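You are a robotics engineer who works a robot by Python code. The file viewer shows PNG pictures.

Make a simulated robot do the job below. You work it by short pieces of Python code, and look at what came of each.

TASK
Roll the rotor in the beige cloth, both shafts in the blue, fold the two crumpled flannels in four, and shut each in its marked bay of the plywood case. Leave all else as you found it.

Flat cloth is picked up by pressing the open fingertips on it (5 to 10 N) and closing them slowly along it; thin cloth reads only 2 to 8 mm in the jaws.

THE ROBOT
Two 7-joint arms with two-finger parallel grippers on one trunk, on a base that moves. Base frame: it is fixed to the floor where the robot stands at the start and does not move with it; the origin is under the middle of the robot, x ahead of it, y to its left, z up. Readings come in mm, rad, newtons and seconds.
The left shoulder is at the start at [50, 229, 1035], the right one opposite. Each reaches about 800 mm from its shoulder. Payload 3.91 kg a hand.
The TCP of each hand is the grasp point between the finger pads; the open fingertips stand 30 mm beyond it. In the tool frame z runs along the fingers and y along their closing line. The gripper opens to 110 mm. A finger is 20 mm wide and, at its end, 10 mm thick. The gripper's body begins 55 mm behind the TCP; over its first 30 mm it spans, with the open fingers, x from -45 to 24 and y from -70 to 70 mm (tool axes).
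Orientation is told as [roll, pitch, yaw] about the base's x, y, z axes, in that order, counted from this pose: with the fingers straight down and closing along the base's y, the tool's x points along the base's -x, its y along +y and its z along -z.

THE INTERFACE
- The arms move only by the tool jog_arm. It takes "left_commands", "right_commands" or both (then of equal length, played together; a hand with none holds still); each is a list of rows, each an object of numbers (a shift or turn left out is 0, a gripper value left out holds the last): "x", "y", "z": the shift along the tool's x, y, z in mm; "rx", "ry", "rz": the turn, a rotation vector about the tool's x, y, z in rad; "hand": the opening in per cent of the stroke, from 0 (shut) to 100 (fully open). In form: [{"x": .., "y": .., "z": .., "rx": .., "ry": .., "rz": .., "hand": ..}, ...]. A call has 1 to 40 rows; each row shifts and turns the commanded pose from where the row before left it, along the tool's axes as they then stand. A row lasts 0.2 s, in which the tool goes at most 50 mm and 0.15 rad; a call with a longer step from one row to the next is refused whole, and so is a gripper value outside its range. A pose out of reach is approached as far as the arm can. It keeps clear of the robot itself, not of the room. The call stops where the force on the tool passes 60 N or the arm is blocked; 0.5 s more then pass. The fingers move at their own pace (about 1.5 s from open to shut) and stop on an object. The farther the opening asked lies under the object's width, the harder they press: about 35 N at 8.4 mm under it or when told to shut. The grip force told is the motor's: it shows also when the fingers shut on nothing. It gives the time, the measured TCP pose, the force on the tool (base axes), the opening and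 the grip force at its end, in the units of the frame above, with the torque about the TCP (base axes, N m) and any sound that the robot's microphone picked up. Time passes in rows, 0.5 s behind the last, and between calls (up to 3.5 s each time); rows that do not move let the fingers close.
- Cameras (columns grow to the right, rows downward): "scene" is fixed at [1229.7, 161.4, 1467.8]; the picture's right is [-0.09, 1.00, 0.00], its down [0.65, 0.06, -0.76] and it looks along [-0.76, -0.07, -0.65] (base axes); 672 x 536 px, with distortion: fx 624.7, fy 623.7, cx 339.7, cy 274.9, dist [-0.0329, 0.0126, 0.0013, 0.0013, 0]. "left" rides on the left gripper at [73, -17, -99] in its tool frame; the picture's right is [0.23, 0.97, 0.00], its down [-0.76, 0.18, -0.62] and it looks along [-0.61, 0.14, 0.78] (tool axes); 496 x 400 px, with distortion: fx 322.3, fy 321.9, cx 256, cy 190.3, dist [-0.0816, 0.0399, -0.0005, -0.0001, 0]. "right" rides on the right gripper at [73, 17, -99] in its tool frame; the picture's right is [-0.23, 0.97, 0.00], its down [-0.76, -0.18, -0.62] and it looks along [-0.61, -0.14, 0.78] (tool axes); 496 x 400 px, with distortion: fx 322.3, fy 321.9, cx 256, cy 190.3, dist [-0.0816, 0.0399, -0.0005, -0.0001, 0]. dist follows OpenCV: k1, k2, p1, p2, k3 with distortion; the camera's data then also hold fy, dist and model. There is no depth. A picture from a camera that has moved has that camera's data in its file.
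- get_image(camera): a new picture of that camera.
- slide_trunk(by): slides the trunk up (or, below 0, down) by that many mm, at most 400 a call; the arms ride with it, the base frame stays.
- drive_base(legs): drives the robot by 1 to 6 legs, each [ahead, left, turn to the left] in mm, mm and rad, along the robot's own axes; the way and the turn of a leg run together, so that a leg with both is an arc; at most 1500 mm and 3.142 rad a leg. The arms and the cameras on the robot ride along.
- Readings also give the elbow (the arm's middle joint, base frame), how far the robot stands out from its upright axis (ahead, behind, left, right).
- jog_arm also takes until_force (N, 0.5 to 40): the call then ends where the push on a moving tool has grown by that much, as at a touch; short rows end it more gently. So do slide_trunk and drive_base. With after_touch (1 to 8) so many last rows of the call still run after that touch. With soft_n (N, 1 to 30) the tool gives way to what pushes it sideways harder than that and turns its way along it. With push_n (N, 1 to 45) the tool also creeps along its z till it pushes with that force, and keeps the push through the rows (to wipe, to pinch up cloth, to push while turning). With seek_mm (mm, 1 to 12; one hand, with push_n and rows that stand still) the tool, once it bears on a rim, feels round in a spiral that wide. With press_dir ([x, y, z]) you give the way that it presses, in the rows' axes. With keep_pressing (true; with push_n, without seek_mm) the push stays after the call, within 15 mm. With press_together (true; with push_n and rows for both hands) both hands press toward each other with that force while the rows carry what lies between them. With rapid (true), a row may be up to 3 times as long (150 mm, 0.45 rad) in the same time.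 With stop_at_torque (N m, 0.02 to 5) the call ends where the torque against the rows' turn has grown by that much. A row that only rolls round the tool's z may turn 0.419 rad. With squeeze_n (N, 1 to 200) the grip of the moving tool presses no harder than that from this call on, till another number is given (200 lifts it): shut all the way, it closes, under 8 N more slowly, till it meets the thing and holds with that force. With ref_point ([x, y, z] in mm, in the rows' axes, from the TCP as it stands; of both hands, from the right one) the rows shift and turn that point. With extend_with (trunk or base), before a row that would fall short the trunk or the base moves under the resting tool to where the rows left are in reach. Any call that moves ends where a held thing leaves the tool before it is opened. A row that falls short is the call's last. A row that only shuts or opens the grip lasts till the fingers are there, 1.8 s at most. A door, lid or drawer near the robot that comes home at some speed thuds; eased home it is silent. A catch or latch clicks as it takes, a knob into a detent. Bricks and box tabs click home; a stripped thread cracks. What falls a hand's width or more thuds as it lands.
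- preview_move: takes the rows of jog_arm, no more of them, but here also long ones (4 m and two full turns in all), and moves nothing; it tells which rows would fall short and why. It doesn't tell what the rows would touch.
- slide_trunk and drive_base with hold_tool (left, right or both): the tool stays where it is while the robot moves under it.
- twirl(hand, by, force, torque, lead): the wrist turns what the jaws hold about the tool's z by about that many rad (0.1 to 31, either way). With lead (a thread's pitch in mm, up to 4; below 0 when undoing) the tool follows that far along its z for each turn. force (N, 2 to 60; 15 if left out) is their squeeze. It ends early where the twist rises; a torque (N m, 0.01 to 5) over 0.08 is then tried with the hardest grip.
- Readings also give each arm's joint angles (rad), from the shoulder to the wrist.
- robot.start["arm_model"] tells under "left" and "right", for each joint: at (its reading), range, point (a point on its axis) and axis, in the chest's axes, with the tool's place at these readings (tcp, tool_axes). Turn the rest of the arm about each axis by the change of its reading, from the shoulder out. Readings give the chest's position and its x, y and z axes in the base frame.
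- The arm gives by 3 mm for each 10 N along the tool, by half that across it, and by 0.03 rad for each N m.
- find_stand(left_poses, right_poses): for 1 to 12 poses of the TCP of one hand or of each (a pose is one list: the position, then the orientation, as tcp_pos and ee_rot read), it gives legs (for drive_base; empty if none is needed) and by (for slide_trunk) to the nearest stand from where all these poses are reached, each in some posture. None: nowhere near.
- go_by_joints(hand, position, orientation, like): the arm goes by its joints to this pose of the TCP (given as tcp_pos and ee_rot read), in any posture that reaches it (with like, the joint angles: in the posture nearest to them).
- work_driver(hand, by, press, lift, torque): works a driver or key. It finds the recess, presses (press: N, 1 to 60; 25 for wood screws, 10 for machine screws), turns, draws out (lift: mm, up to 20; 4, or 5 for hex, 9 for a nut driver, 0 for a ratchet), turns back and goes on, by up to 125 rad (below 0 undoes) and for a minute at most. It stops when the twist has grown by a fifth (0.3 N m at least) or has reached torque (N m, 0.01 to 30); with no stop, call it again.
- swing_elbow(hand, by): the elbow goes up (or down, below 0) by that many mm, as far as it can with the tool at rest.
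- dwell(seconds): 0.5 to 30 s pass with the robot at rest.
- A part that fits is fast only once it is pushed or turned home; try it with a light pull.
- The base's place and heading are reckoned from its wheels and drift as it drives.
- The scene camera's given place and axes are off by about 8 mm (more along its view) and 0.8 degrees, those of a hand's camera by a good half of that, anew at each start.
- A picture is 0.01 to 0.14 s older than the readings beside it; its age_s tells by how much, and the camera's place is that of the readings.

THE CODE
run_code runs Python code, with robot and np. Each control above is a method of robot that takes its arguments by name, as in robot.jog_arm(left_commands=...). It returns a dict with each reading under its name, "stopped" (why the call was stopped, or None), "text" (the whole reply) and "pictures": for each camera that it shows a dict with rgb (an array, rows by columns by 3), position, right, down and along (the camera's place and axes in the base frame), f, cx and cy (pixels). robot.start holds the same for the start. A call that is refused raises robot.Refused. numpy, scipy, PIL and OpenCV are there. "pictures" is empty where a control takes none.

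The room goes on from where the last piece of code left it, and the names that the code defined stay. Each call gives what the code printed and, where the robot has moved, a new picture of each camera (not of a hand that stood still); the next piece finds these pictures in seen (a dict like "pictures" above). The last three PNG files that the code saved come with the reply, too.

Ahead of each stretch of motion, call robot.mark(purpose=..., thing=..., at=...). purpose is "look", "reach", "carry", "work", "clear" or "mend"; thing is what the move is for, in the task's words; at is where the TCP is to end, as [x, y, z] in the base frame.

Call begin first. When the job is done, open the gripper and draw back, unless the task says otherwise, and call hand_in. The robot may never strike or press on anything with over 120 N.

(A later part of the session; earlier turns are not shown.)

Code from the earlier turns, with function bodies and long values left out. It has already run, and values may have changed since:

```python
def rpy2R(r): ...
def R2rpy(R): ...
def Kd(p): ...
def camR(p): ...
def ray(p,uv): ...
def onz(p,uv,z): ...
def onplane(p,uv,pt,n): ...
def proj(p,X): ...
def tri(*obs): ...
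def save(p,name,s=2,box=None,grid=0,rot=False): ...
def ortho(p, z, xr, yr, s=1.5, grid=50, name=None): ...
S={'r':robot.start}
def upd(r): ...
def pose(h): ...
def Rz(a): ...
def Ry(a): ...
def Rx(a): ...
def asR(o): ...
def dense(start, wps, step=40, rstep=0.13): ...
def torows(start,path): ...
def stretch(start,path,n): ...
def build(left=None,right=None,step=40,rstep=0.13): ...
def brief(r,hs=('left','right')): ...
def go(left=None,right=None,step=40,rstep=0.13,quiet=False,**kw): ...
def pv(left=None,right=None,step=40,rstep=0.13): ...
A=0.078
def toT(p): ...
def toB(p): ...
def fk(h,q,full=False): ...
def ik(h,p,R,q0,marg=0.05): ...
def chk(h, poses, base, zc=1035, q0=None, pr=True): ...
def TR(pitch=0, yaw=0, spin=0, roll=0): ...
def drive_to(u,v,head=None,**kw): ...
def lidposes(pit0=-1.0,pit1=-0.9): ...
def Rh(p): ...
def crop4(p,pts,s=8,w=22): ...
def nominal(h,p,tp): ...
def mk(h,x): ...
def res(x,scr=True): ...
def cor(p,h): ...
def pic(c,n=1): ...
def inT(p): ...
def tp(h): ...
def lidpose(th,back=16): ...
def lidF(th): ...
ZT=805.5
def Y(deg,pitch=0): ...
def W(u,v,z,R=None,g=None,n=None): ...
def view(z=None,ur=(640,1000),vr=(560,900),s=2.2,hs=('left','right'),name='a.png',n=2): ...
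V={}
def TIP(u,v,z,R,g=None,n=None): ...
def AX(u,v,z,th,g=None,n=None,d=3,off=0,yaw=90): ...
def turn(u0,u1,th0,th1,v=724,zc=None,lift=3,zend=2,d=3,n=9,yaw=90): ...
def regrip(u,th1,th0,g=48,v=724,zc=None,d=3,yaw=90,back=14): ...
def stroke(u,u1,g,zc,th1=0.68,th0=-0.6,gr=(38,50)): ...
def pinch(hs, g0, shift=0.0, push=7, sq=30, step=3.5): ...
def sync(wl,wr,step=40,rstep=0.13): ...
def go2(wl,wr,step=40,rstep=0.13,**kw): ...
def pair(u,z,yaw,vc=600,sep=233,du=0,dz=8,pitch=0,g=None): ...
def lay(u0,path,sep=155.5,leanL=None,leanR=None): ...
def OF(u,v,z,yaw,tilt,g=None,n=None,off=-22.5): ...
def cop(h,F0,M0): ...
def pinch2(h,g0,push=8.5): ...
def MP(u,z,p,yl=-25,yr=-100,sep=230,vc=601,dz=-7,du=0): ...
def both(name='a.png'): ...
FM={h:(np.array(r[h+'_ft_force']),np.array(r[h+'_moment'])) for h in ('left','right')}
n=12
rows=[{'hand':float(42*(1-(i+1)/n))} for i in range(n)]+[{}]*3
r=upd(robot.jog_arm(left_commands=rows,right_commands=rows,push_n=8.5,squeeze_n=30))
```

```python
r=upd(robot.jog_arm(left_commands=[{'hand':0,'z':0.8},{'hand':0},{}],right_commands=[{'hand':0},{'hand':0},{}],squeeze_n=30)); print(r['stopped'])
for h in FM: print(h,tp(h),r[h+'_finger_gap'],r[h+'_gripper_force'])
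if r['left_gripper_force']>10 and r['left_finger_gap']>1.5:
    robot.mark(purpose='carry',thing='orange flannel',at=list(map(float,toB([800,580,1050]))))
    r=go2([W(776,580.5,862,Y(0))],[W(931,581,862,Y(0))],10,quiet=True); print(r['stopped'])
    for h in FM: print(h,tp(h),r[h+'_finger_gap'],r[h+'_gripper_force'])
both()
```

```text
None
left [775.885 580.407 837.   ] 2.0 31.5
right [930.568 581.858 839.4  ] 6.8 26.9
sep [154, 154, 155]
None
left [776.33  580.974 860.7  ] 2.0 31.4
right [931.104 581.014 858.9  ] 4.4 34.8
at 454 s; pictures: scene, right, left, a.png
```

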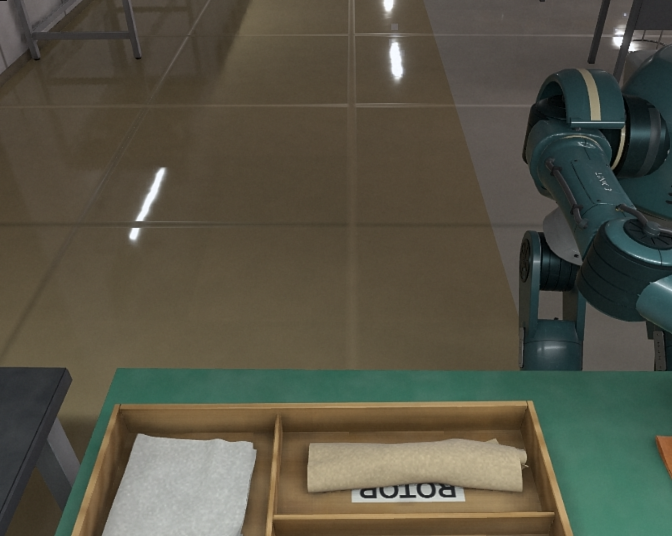

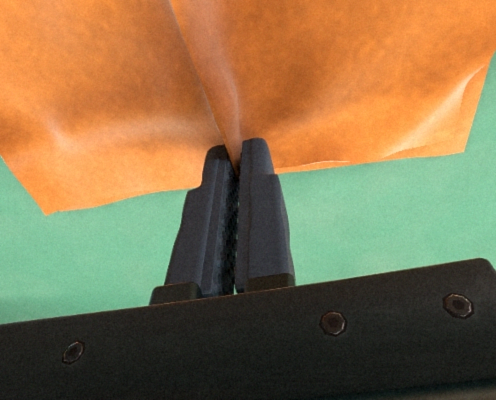

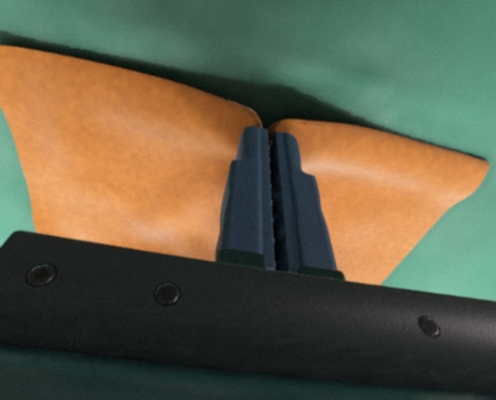

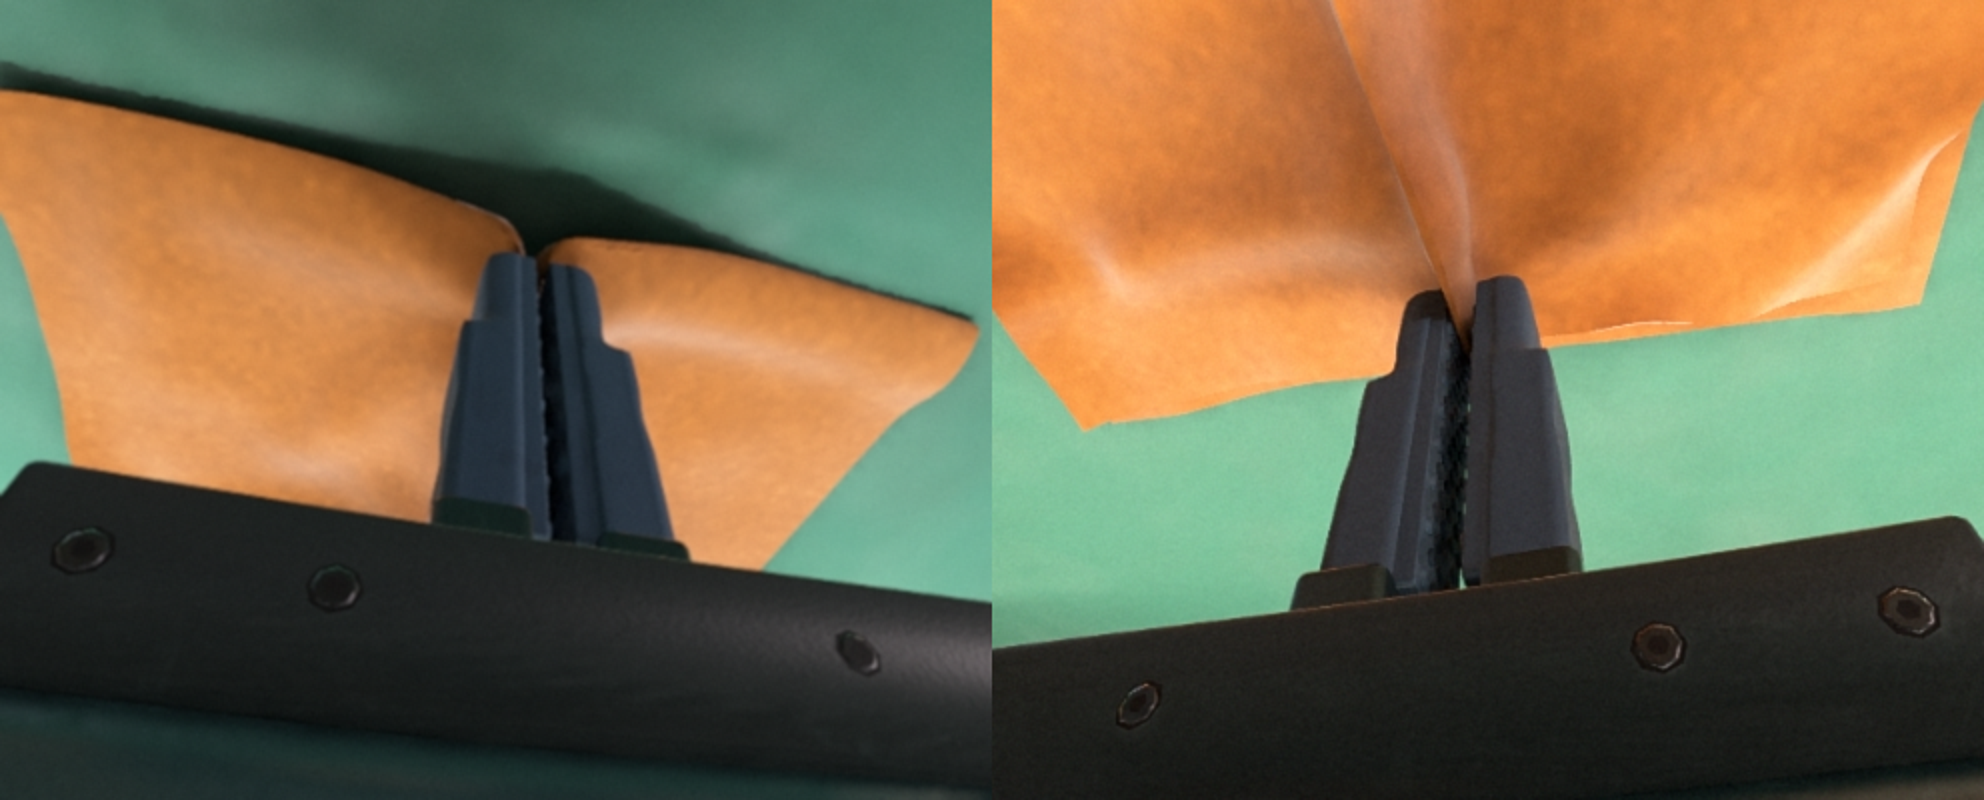

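```python
view(ZT+1,(840,1000),(420,740),s=5,hs=('right',),name='b.png',n=4)
save(pic('left',8),'l.png',6,box=(190,60,370,190))
save(pic('right',8),'r.png',6,box=(150,110,370,220))
```

```text
at 454 s; pictures: b.png, l.png, r.png
```

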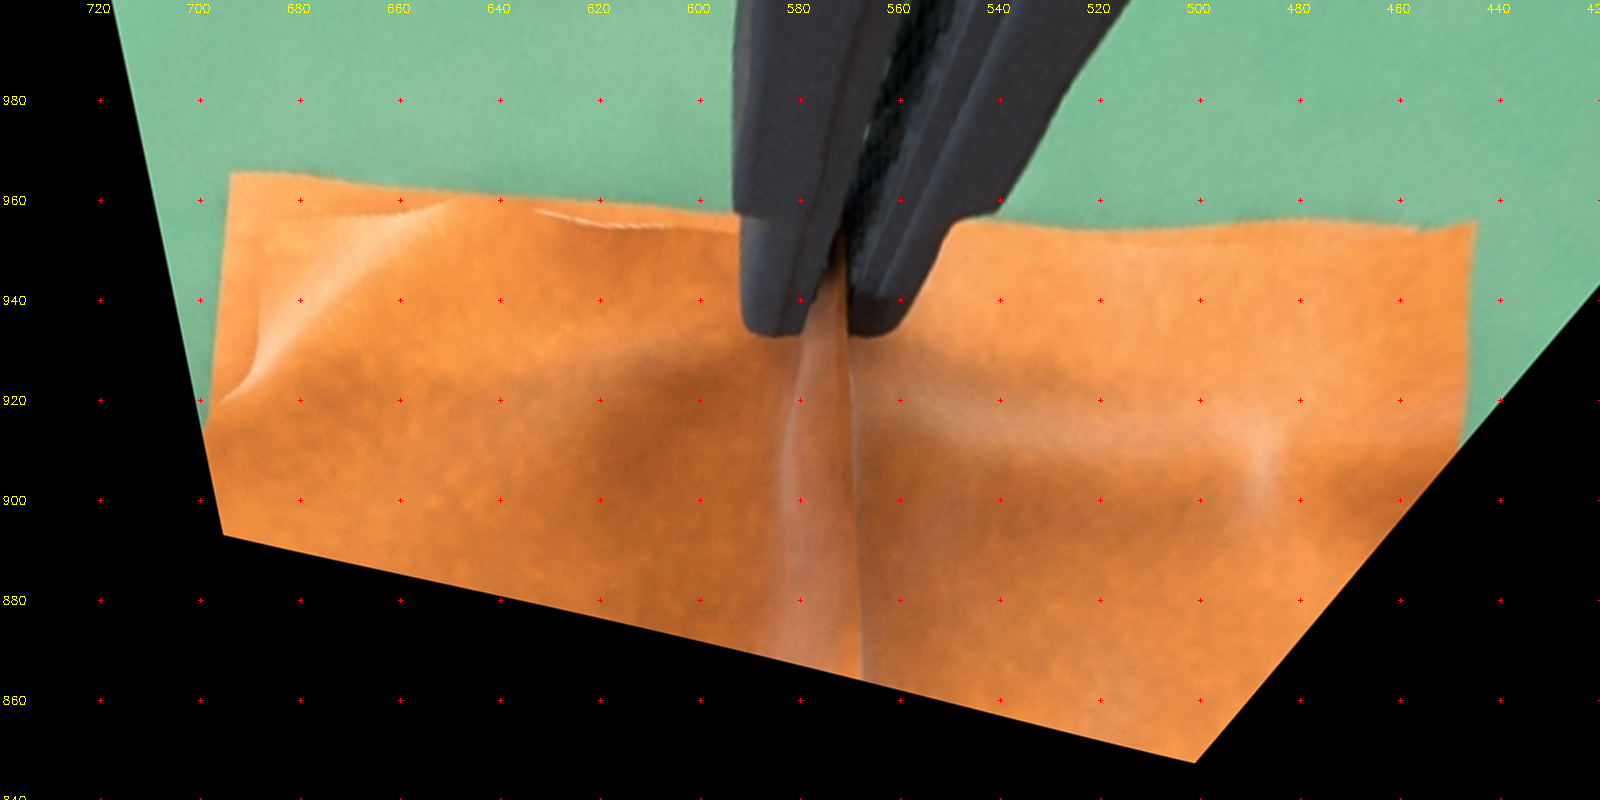

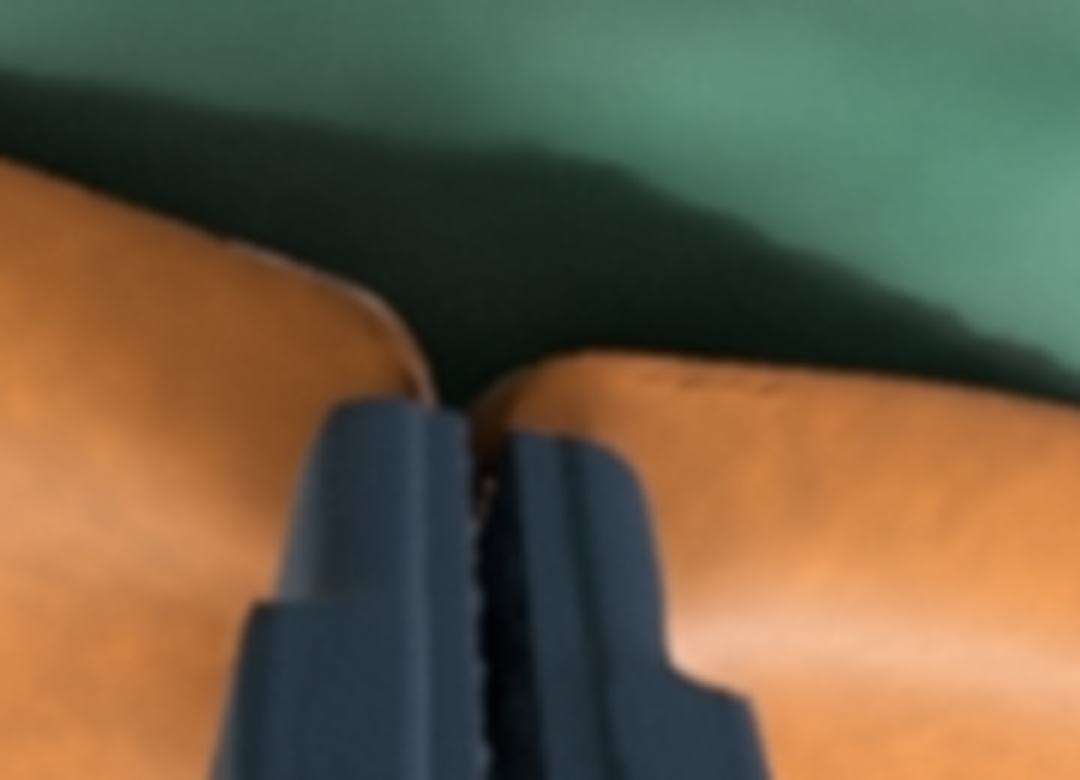

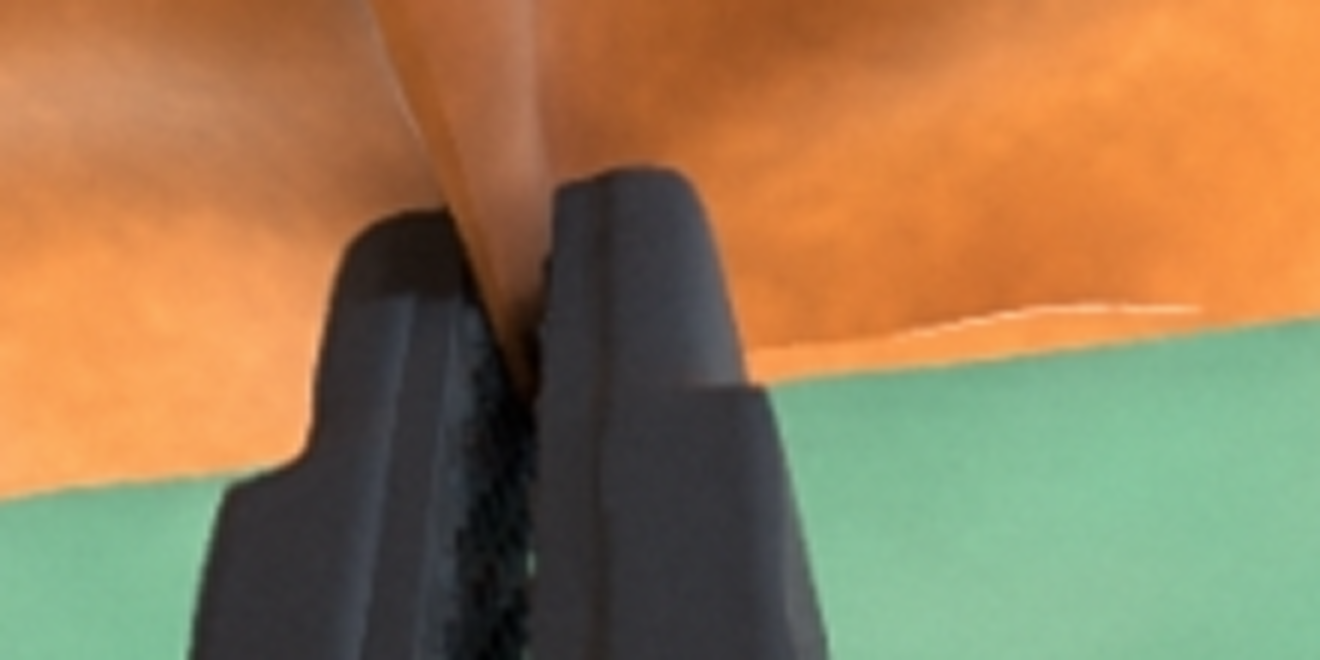

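```python
r=go2([W(777,580.5,900,Y(0))],[W(932.5,581,899,Y(0))],14,quiet=True); print(r['stopped'])
for h in FM: print(h,tp(h),r[h+'_finger_gap'],r[h+'_gripper_force'])
view(ZT+1,(840,1020),(420,740),s=5,hs=('right',),name='b.png',n=4)
both()
```

```text
sep [155, 155, 155]
None
left [777.656 579.968 899.9  ] 2.0 31.7
right [933.442 580.129 899.3  ] 4.4 34.4
at 455 s; pictures: scene, right, left, b.png, a.png
```

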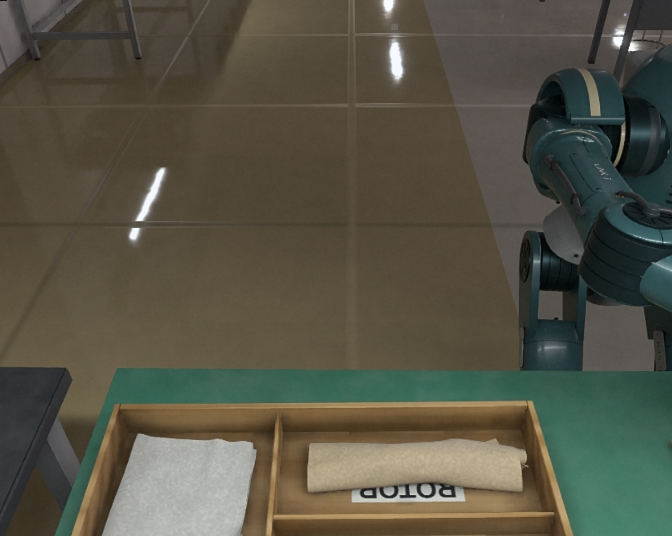

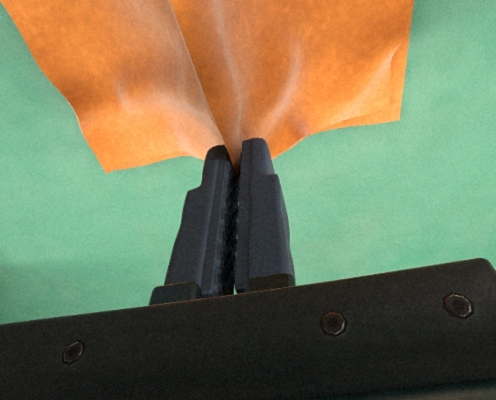

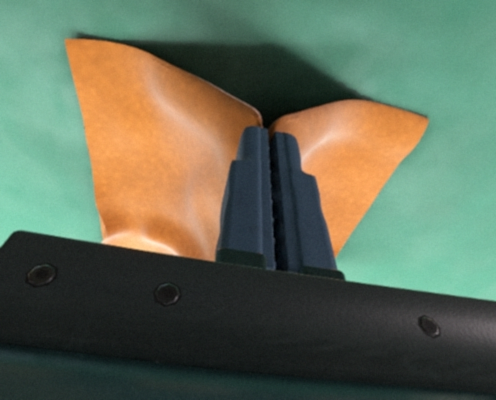

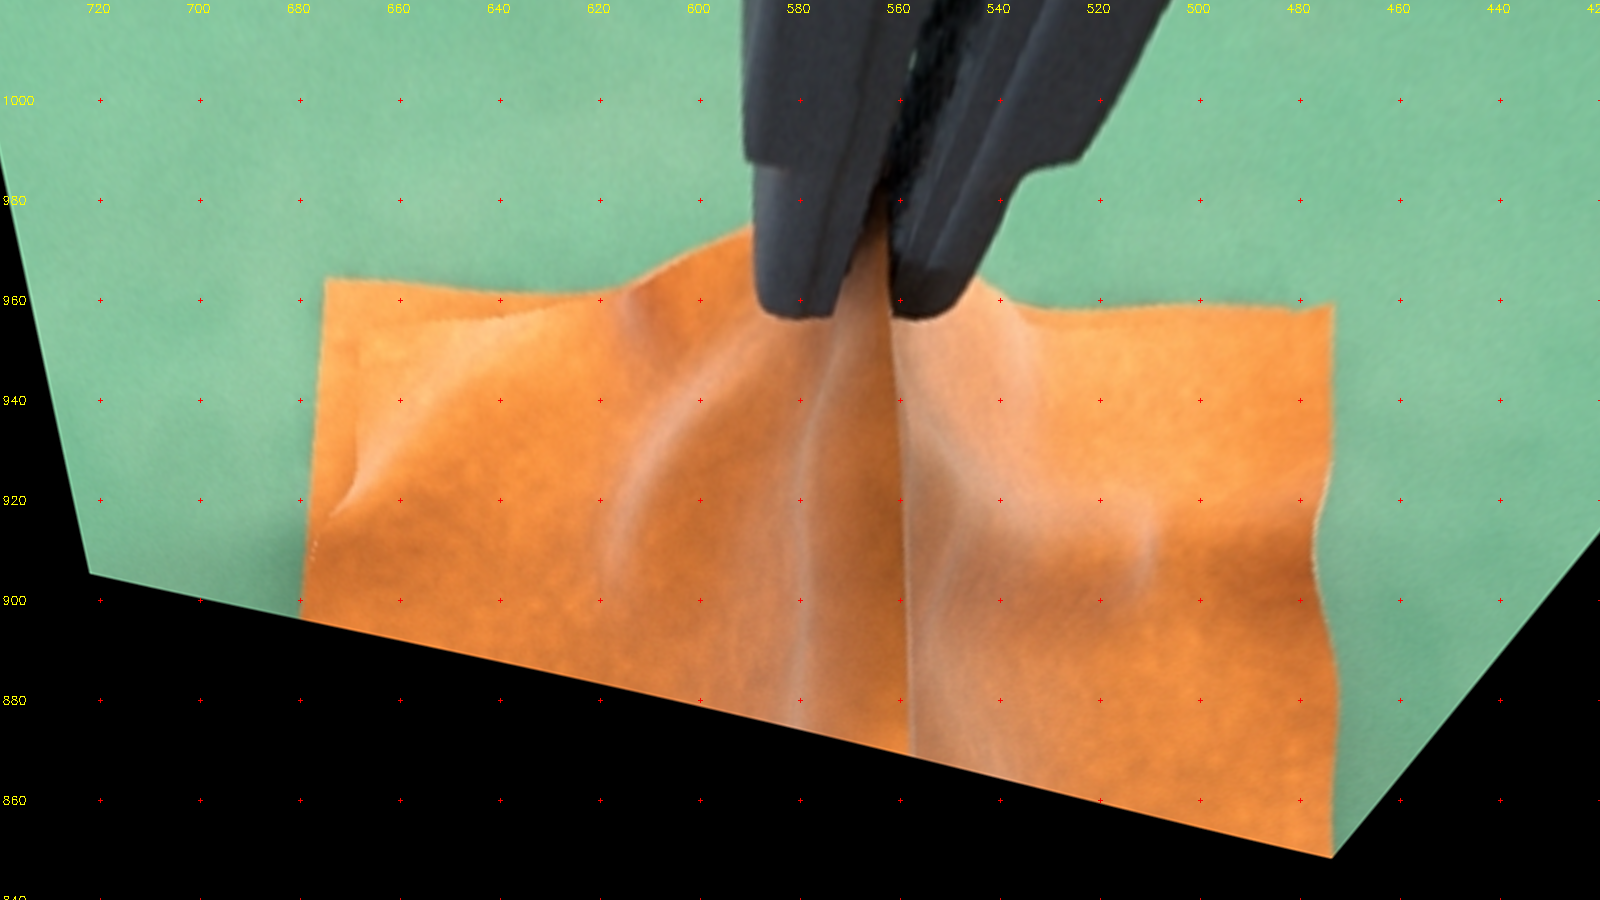

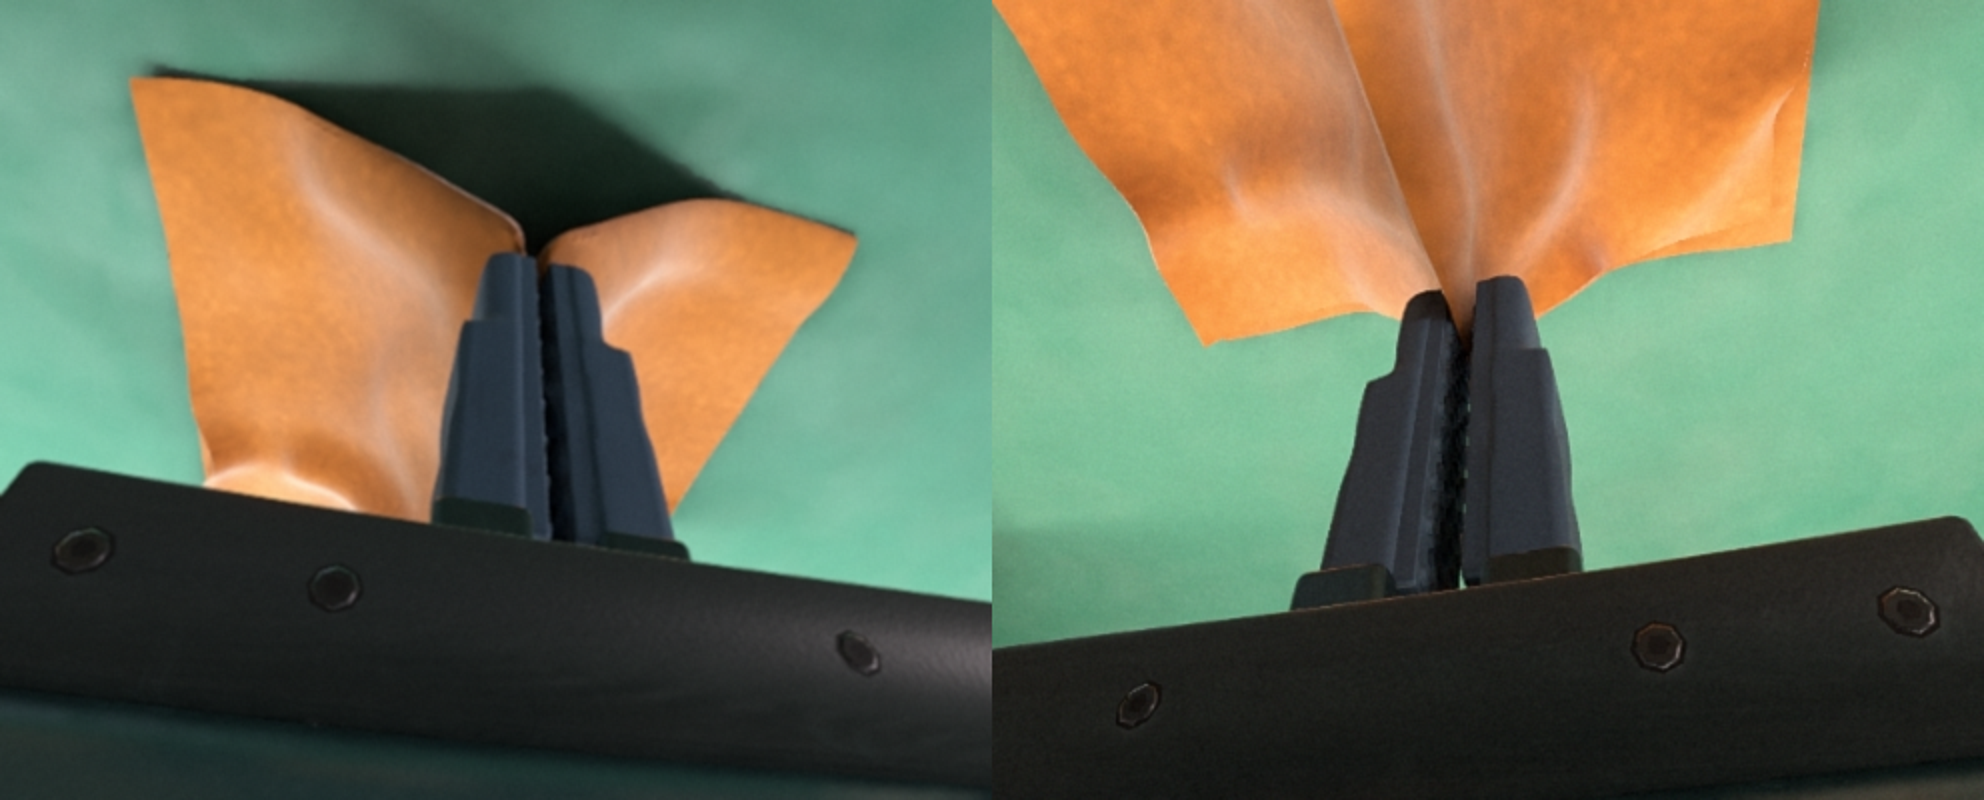

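```python
r=go2([W(780,580,960,Y(0)),W(800,578,1050,Y(0))],[W(935.5,580,959,Y(0)),W(955.5,578,1049,Y(0))],22,quiet=True); print(r['stopped'])
for h in FM: print(h,tp(h),r[h+'_finger_gap'],r[h+'_gripper_force'])
both()
```

```text
sep [155, 155, 155, 155, 155, 155, 155, 155]
None
left [ 799.826  577.432 1050.2  ] 2.0 32.0
right [ 954.777  578.462 1048.4  ] 4.4 35.0
at 457 s; pictures: scene, right, left, a.png
```

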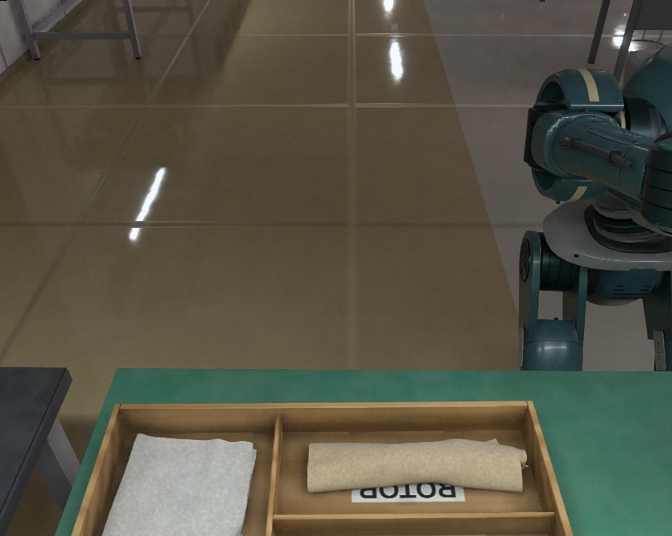

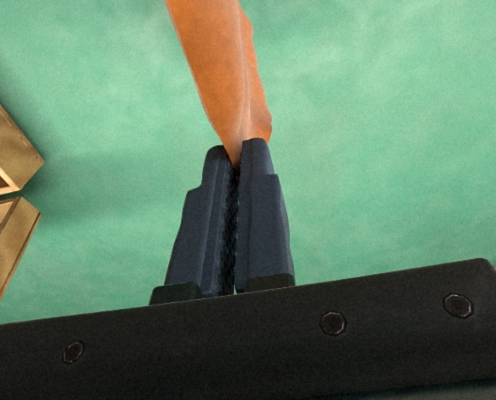

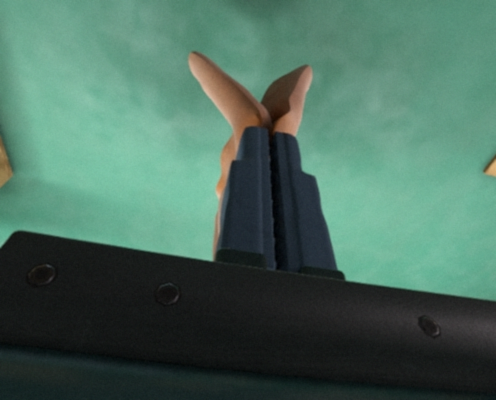

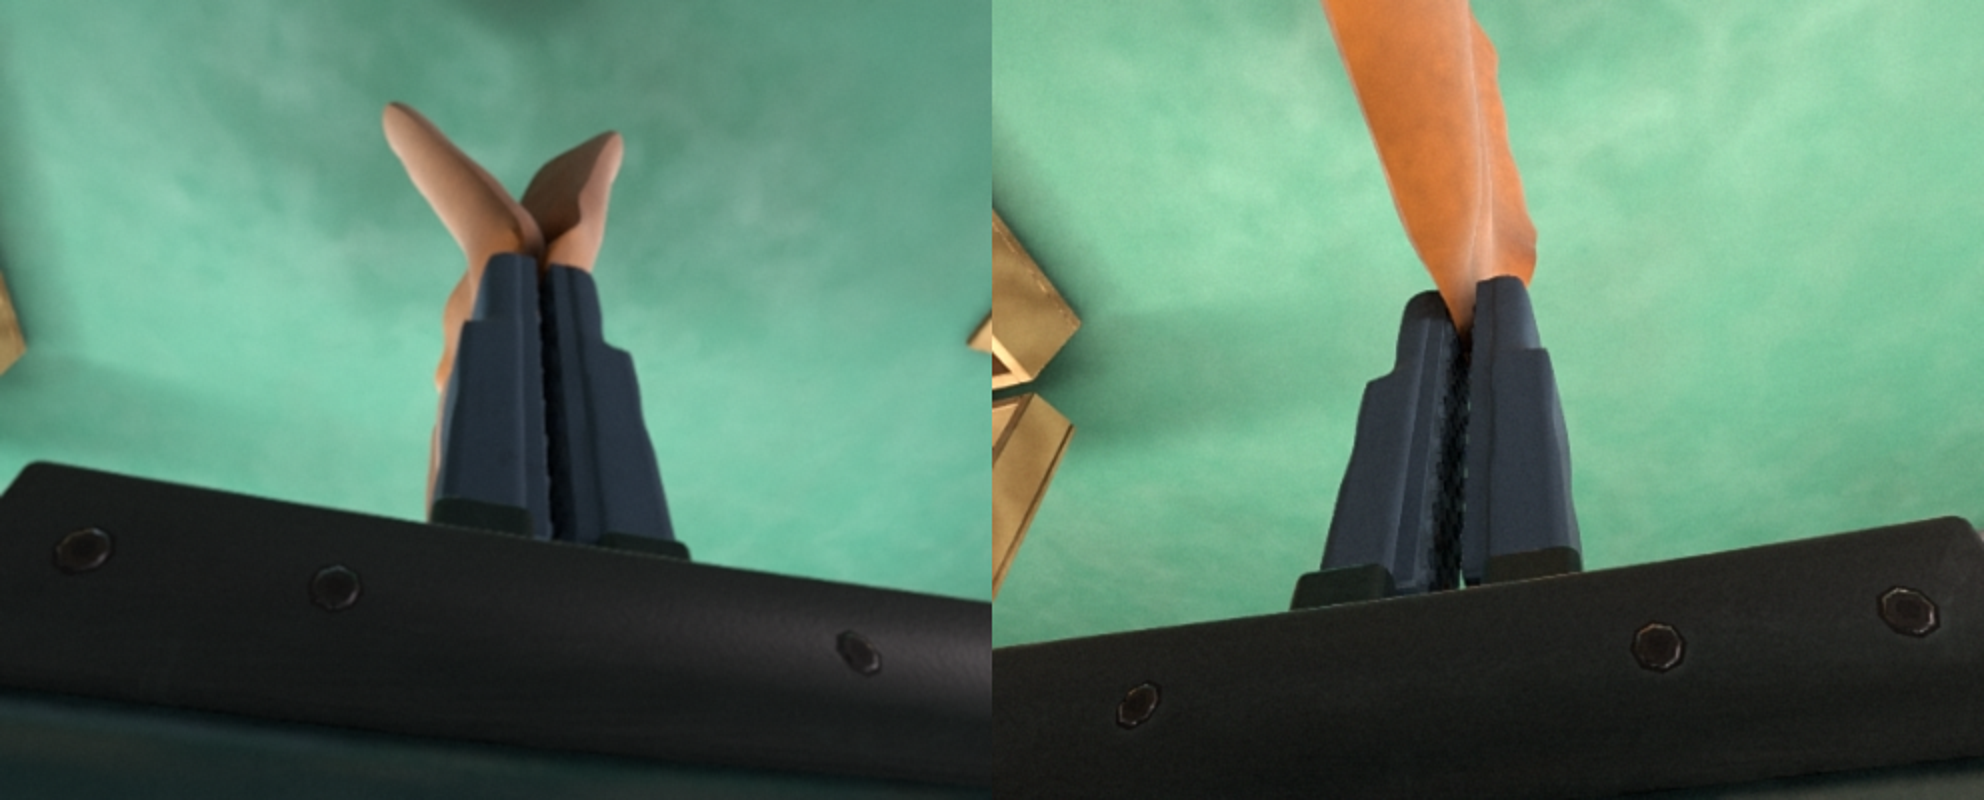

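```python
robot.mark(purpose='carry',thing='orange flannel',at=list(map(float,toB([790,0,1050]))))
r=drive_to(385,3,A)
r=S['r']; print(r['stopped'],r['robot x, y, heading'],toT([r['robot x, y, heading'][0],r['robot x, y, heading'][1],0]))
for h in FM: print(h,tp(h),r[h+'_finger_gap'],r[h+'_gripper_force'])
both(); save(pic('scene',3),'s.png',2)
```

```text
t 462.5 stopped: None base [378.9, 22.8, 0.079] chest [379.3, 21.4, 1061.5]
  left [781.8, 46.4, 1049.8] [-0.004, 0.002, 0.065] F [0.1, -0.2, -0.4] M [0.04, -0.03, 0.0] gap 2.0 31.6 elb [678.9, 325.9, 1201.1] q [2.046, 0.23, -1.58, 1.564, -1.105, 1.667, -1.799]
  right [936.4, 58.3, 1048.2] [-0.003, -0.005, 0.075] F [-0.1, 0.0, -0.1] M [-0.03, 0.0, -0.02] gap 4.4 34.6 elb [736.9, -153.9, 1163.8] q [1.908, -0.017, -1.574, 0.761, -1.333, 1.805, -2.332]
base T [379.5  -6.8   0. ] stands [600.0, 300.0, 330.0, 300.0]
None [378.9, 22.8, 0.079] [379.525  -6.794   0.   ]
left [ 783.039  -14.66  1049.8  ] 2.0 31.6
right [ 938.096  -14.842 1048.2  ] 4.4 34.6
at 463 s; pictures: scene, right, left, a.png, s.png
```

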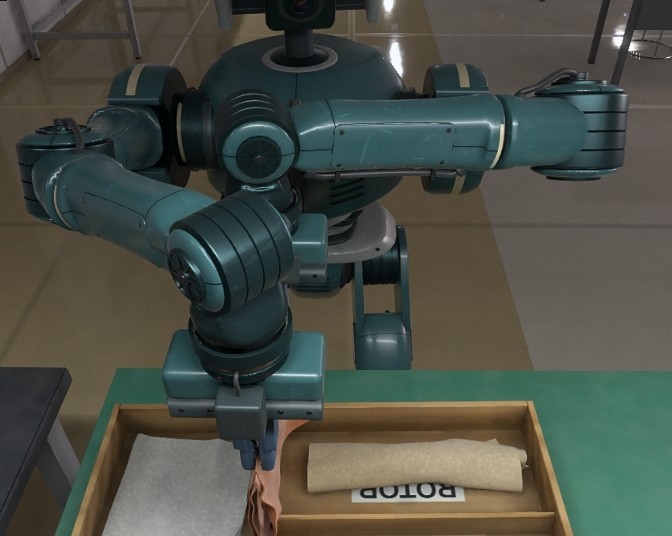

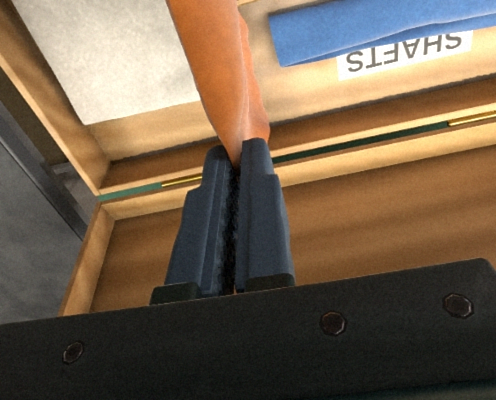

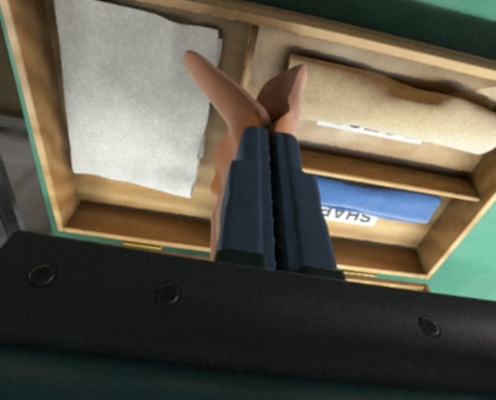

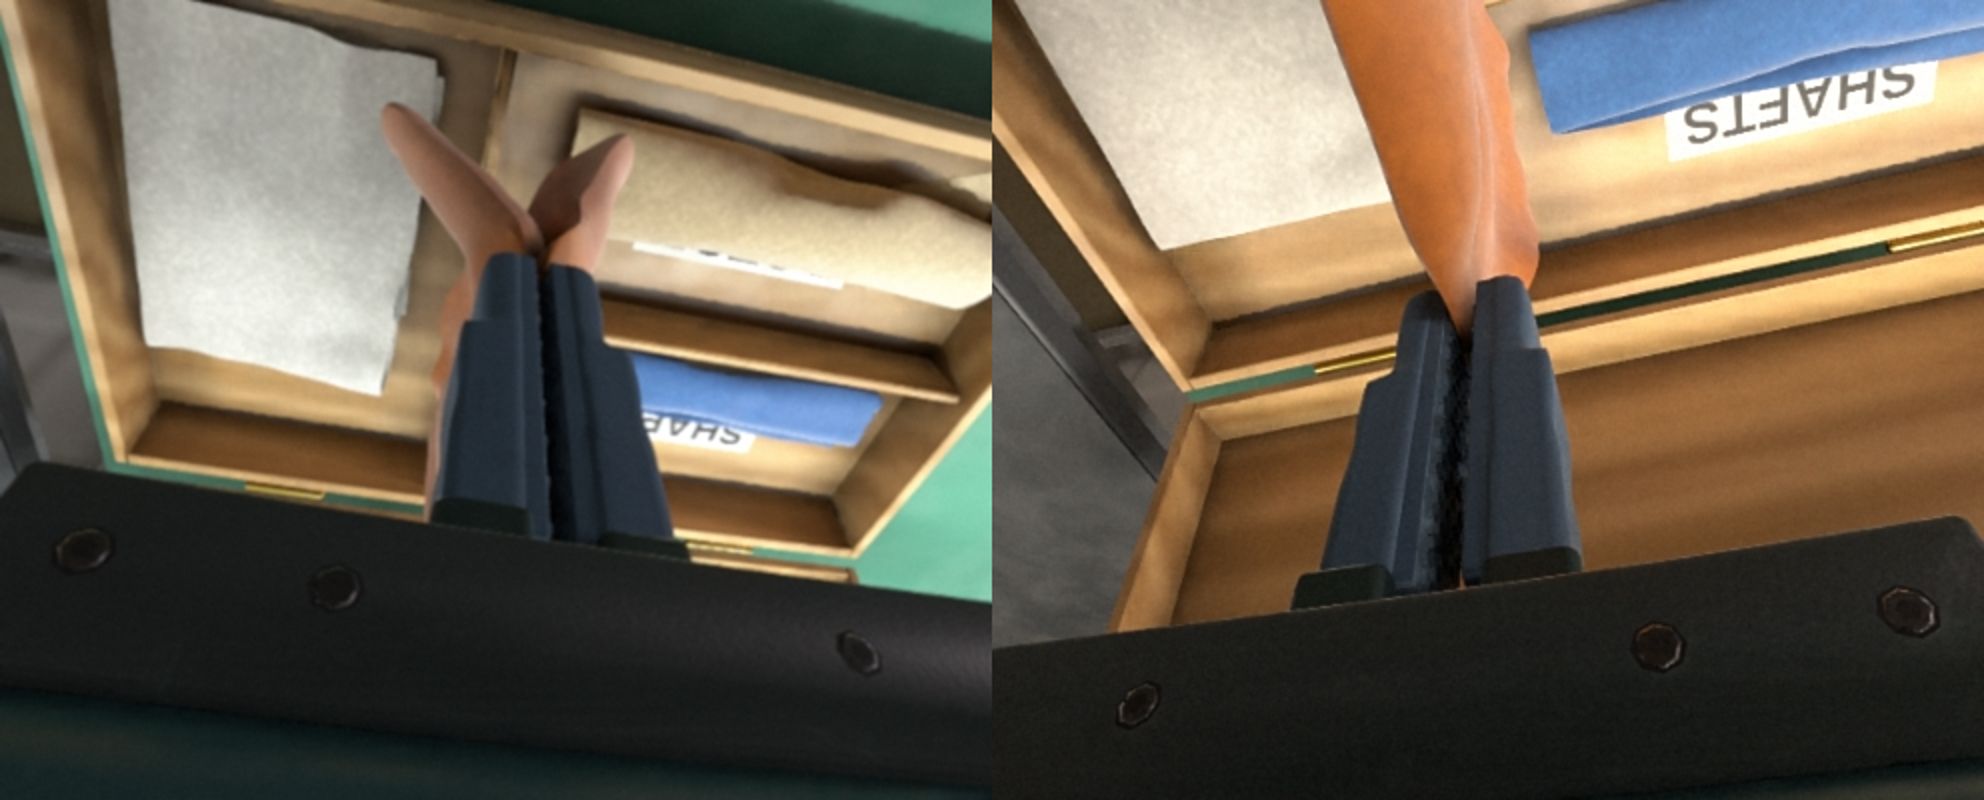

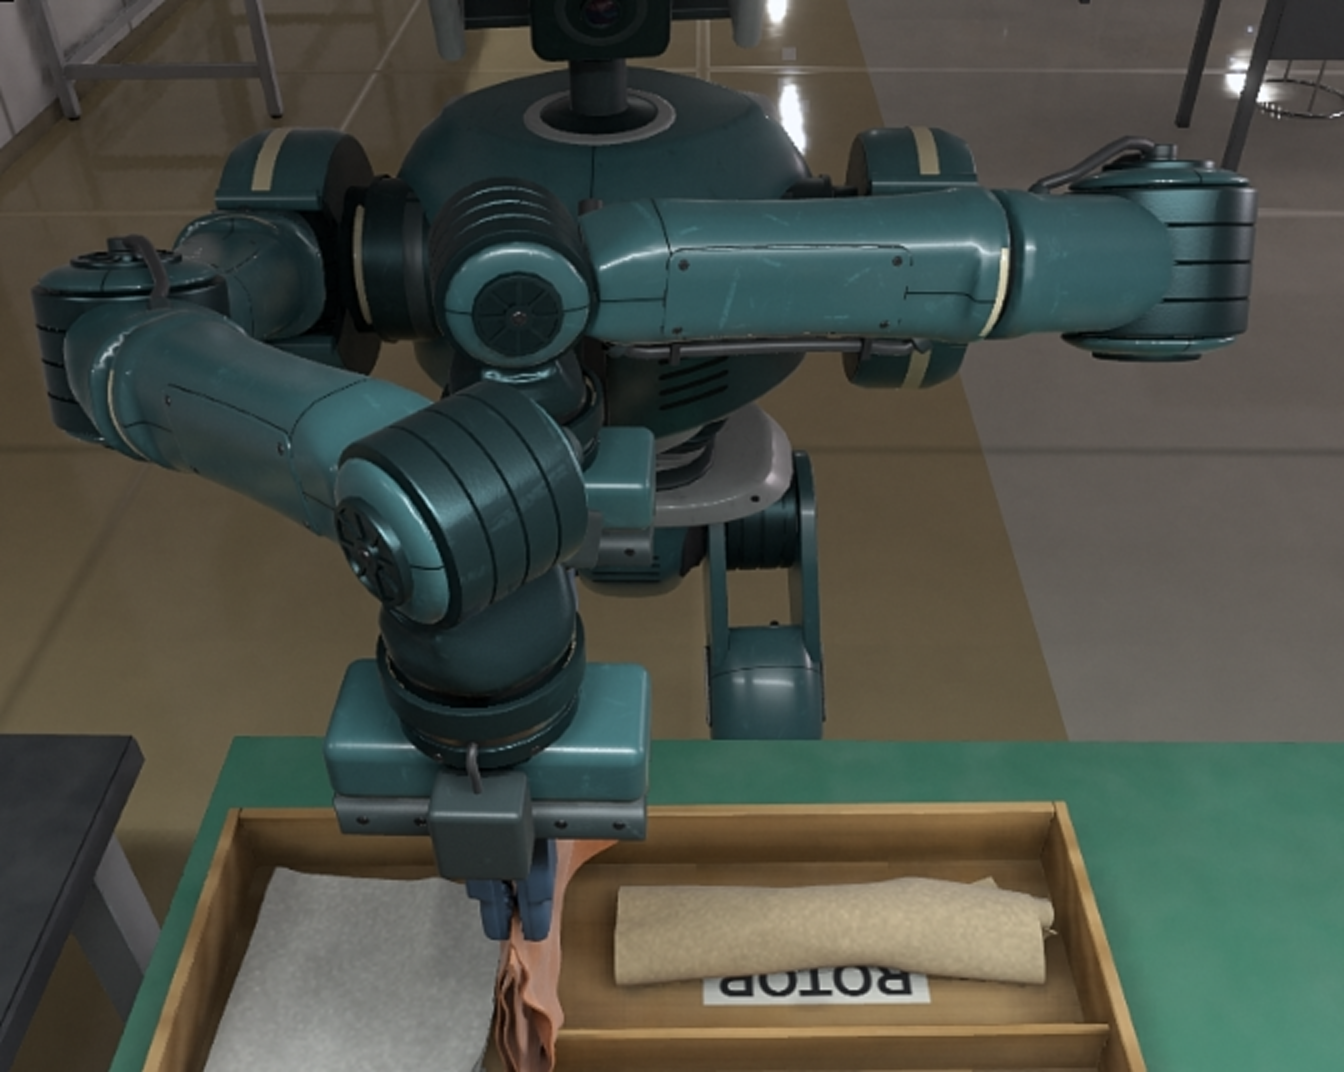

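```python
view(860,(730,1060),(-250,110),s=2.7,name='b.png',n=3)
view(822,(730,1060),(-250,110),s=2.7,name='c.png',n=3)
sT=inT(pic('scene',3)); aT=V['left']
print('near hem corner +v',tri((aT,(310,66)),(sT,(308-5.5,421-8.5))))
```

```text
near hem corner +v (array([783.8,  20. , 869.2]), [6.3, 6.3])
at 463 s; pictures: b.png, c.png
```

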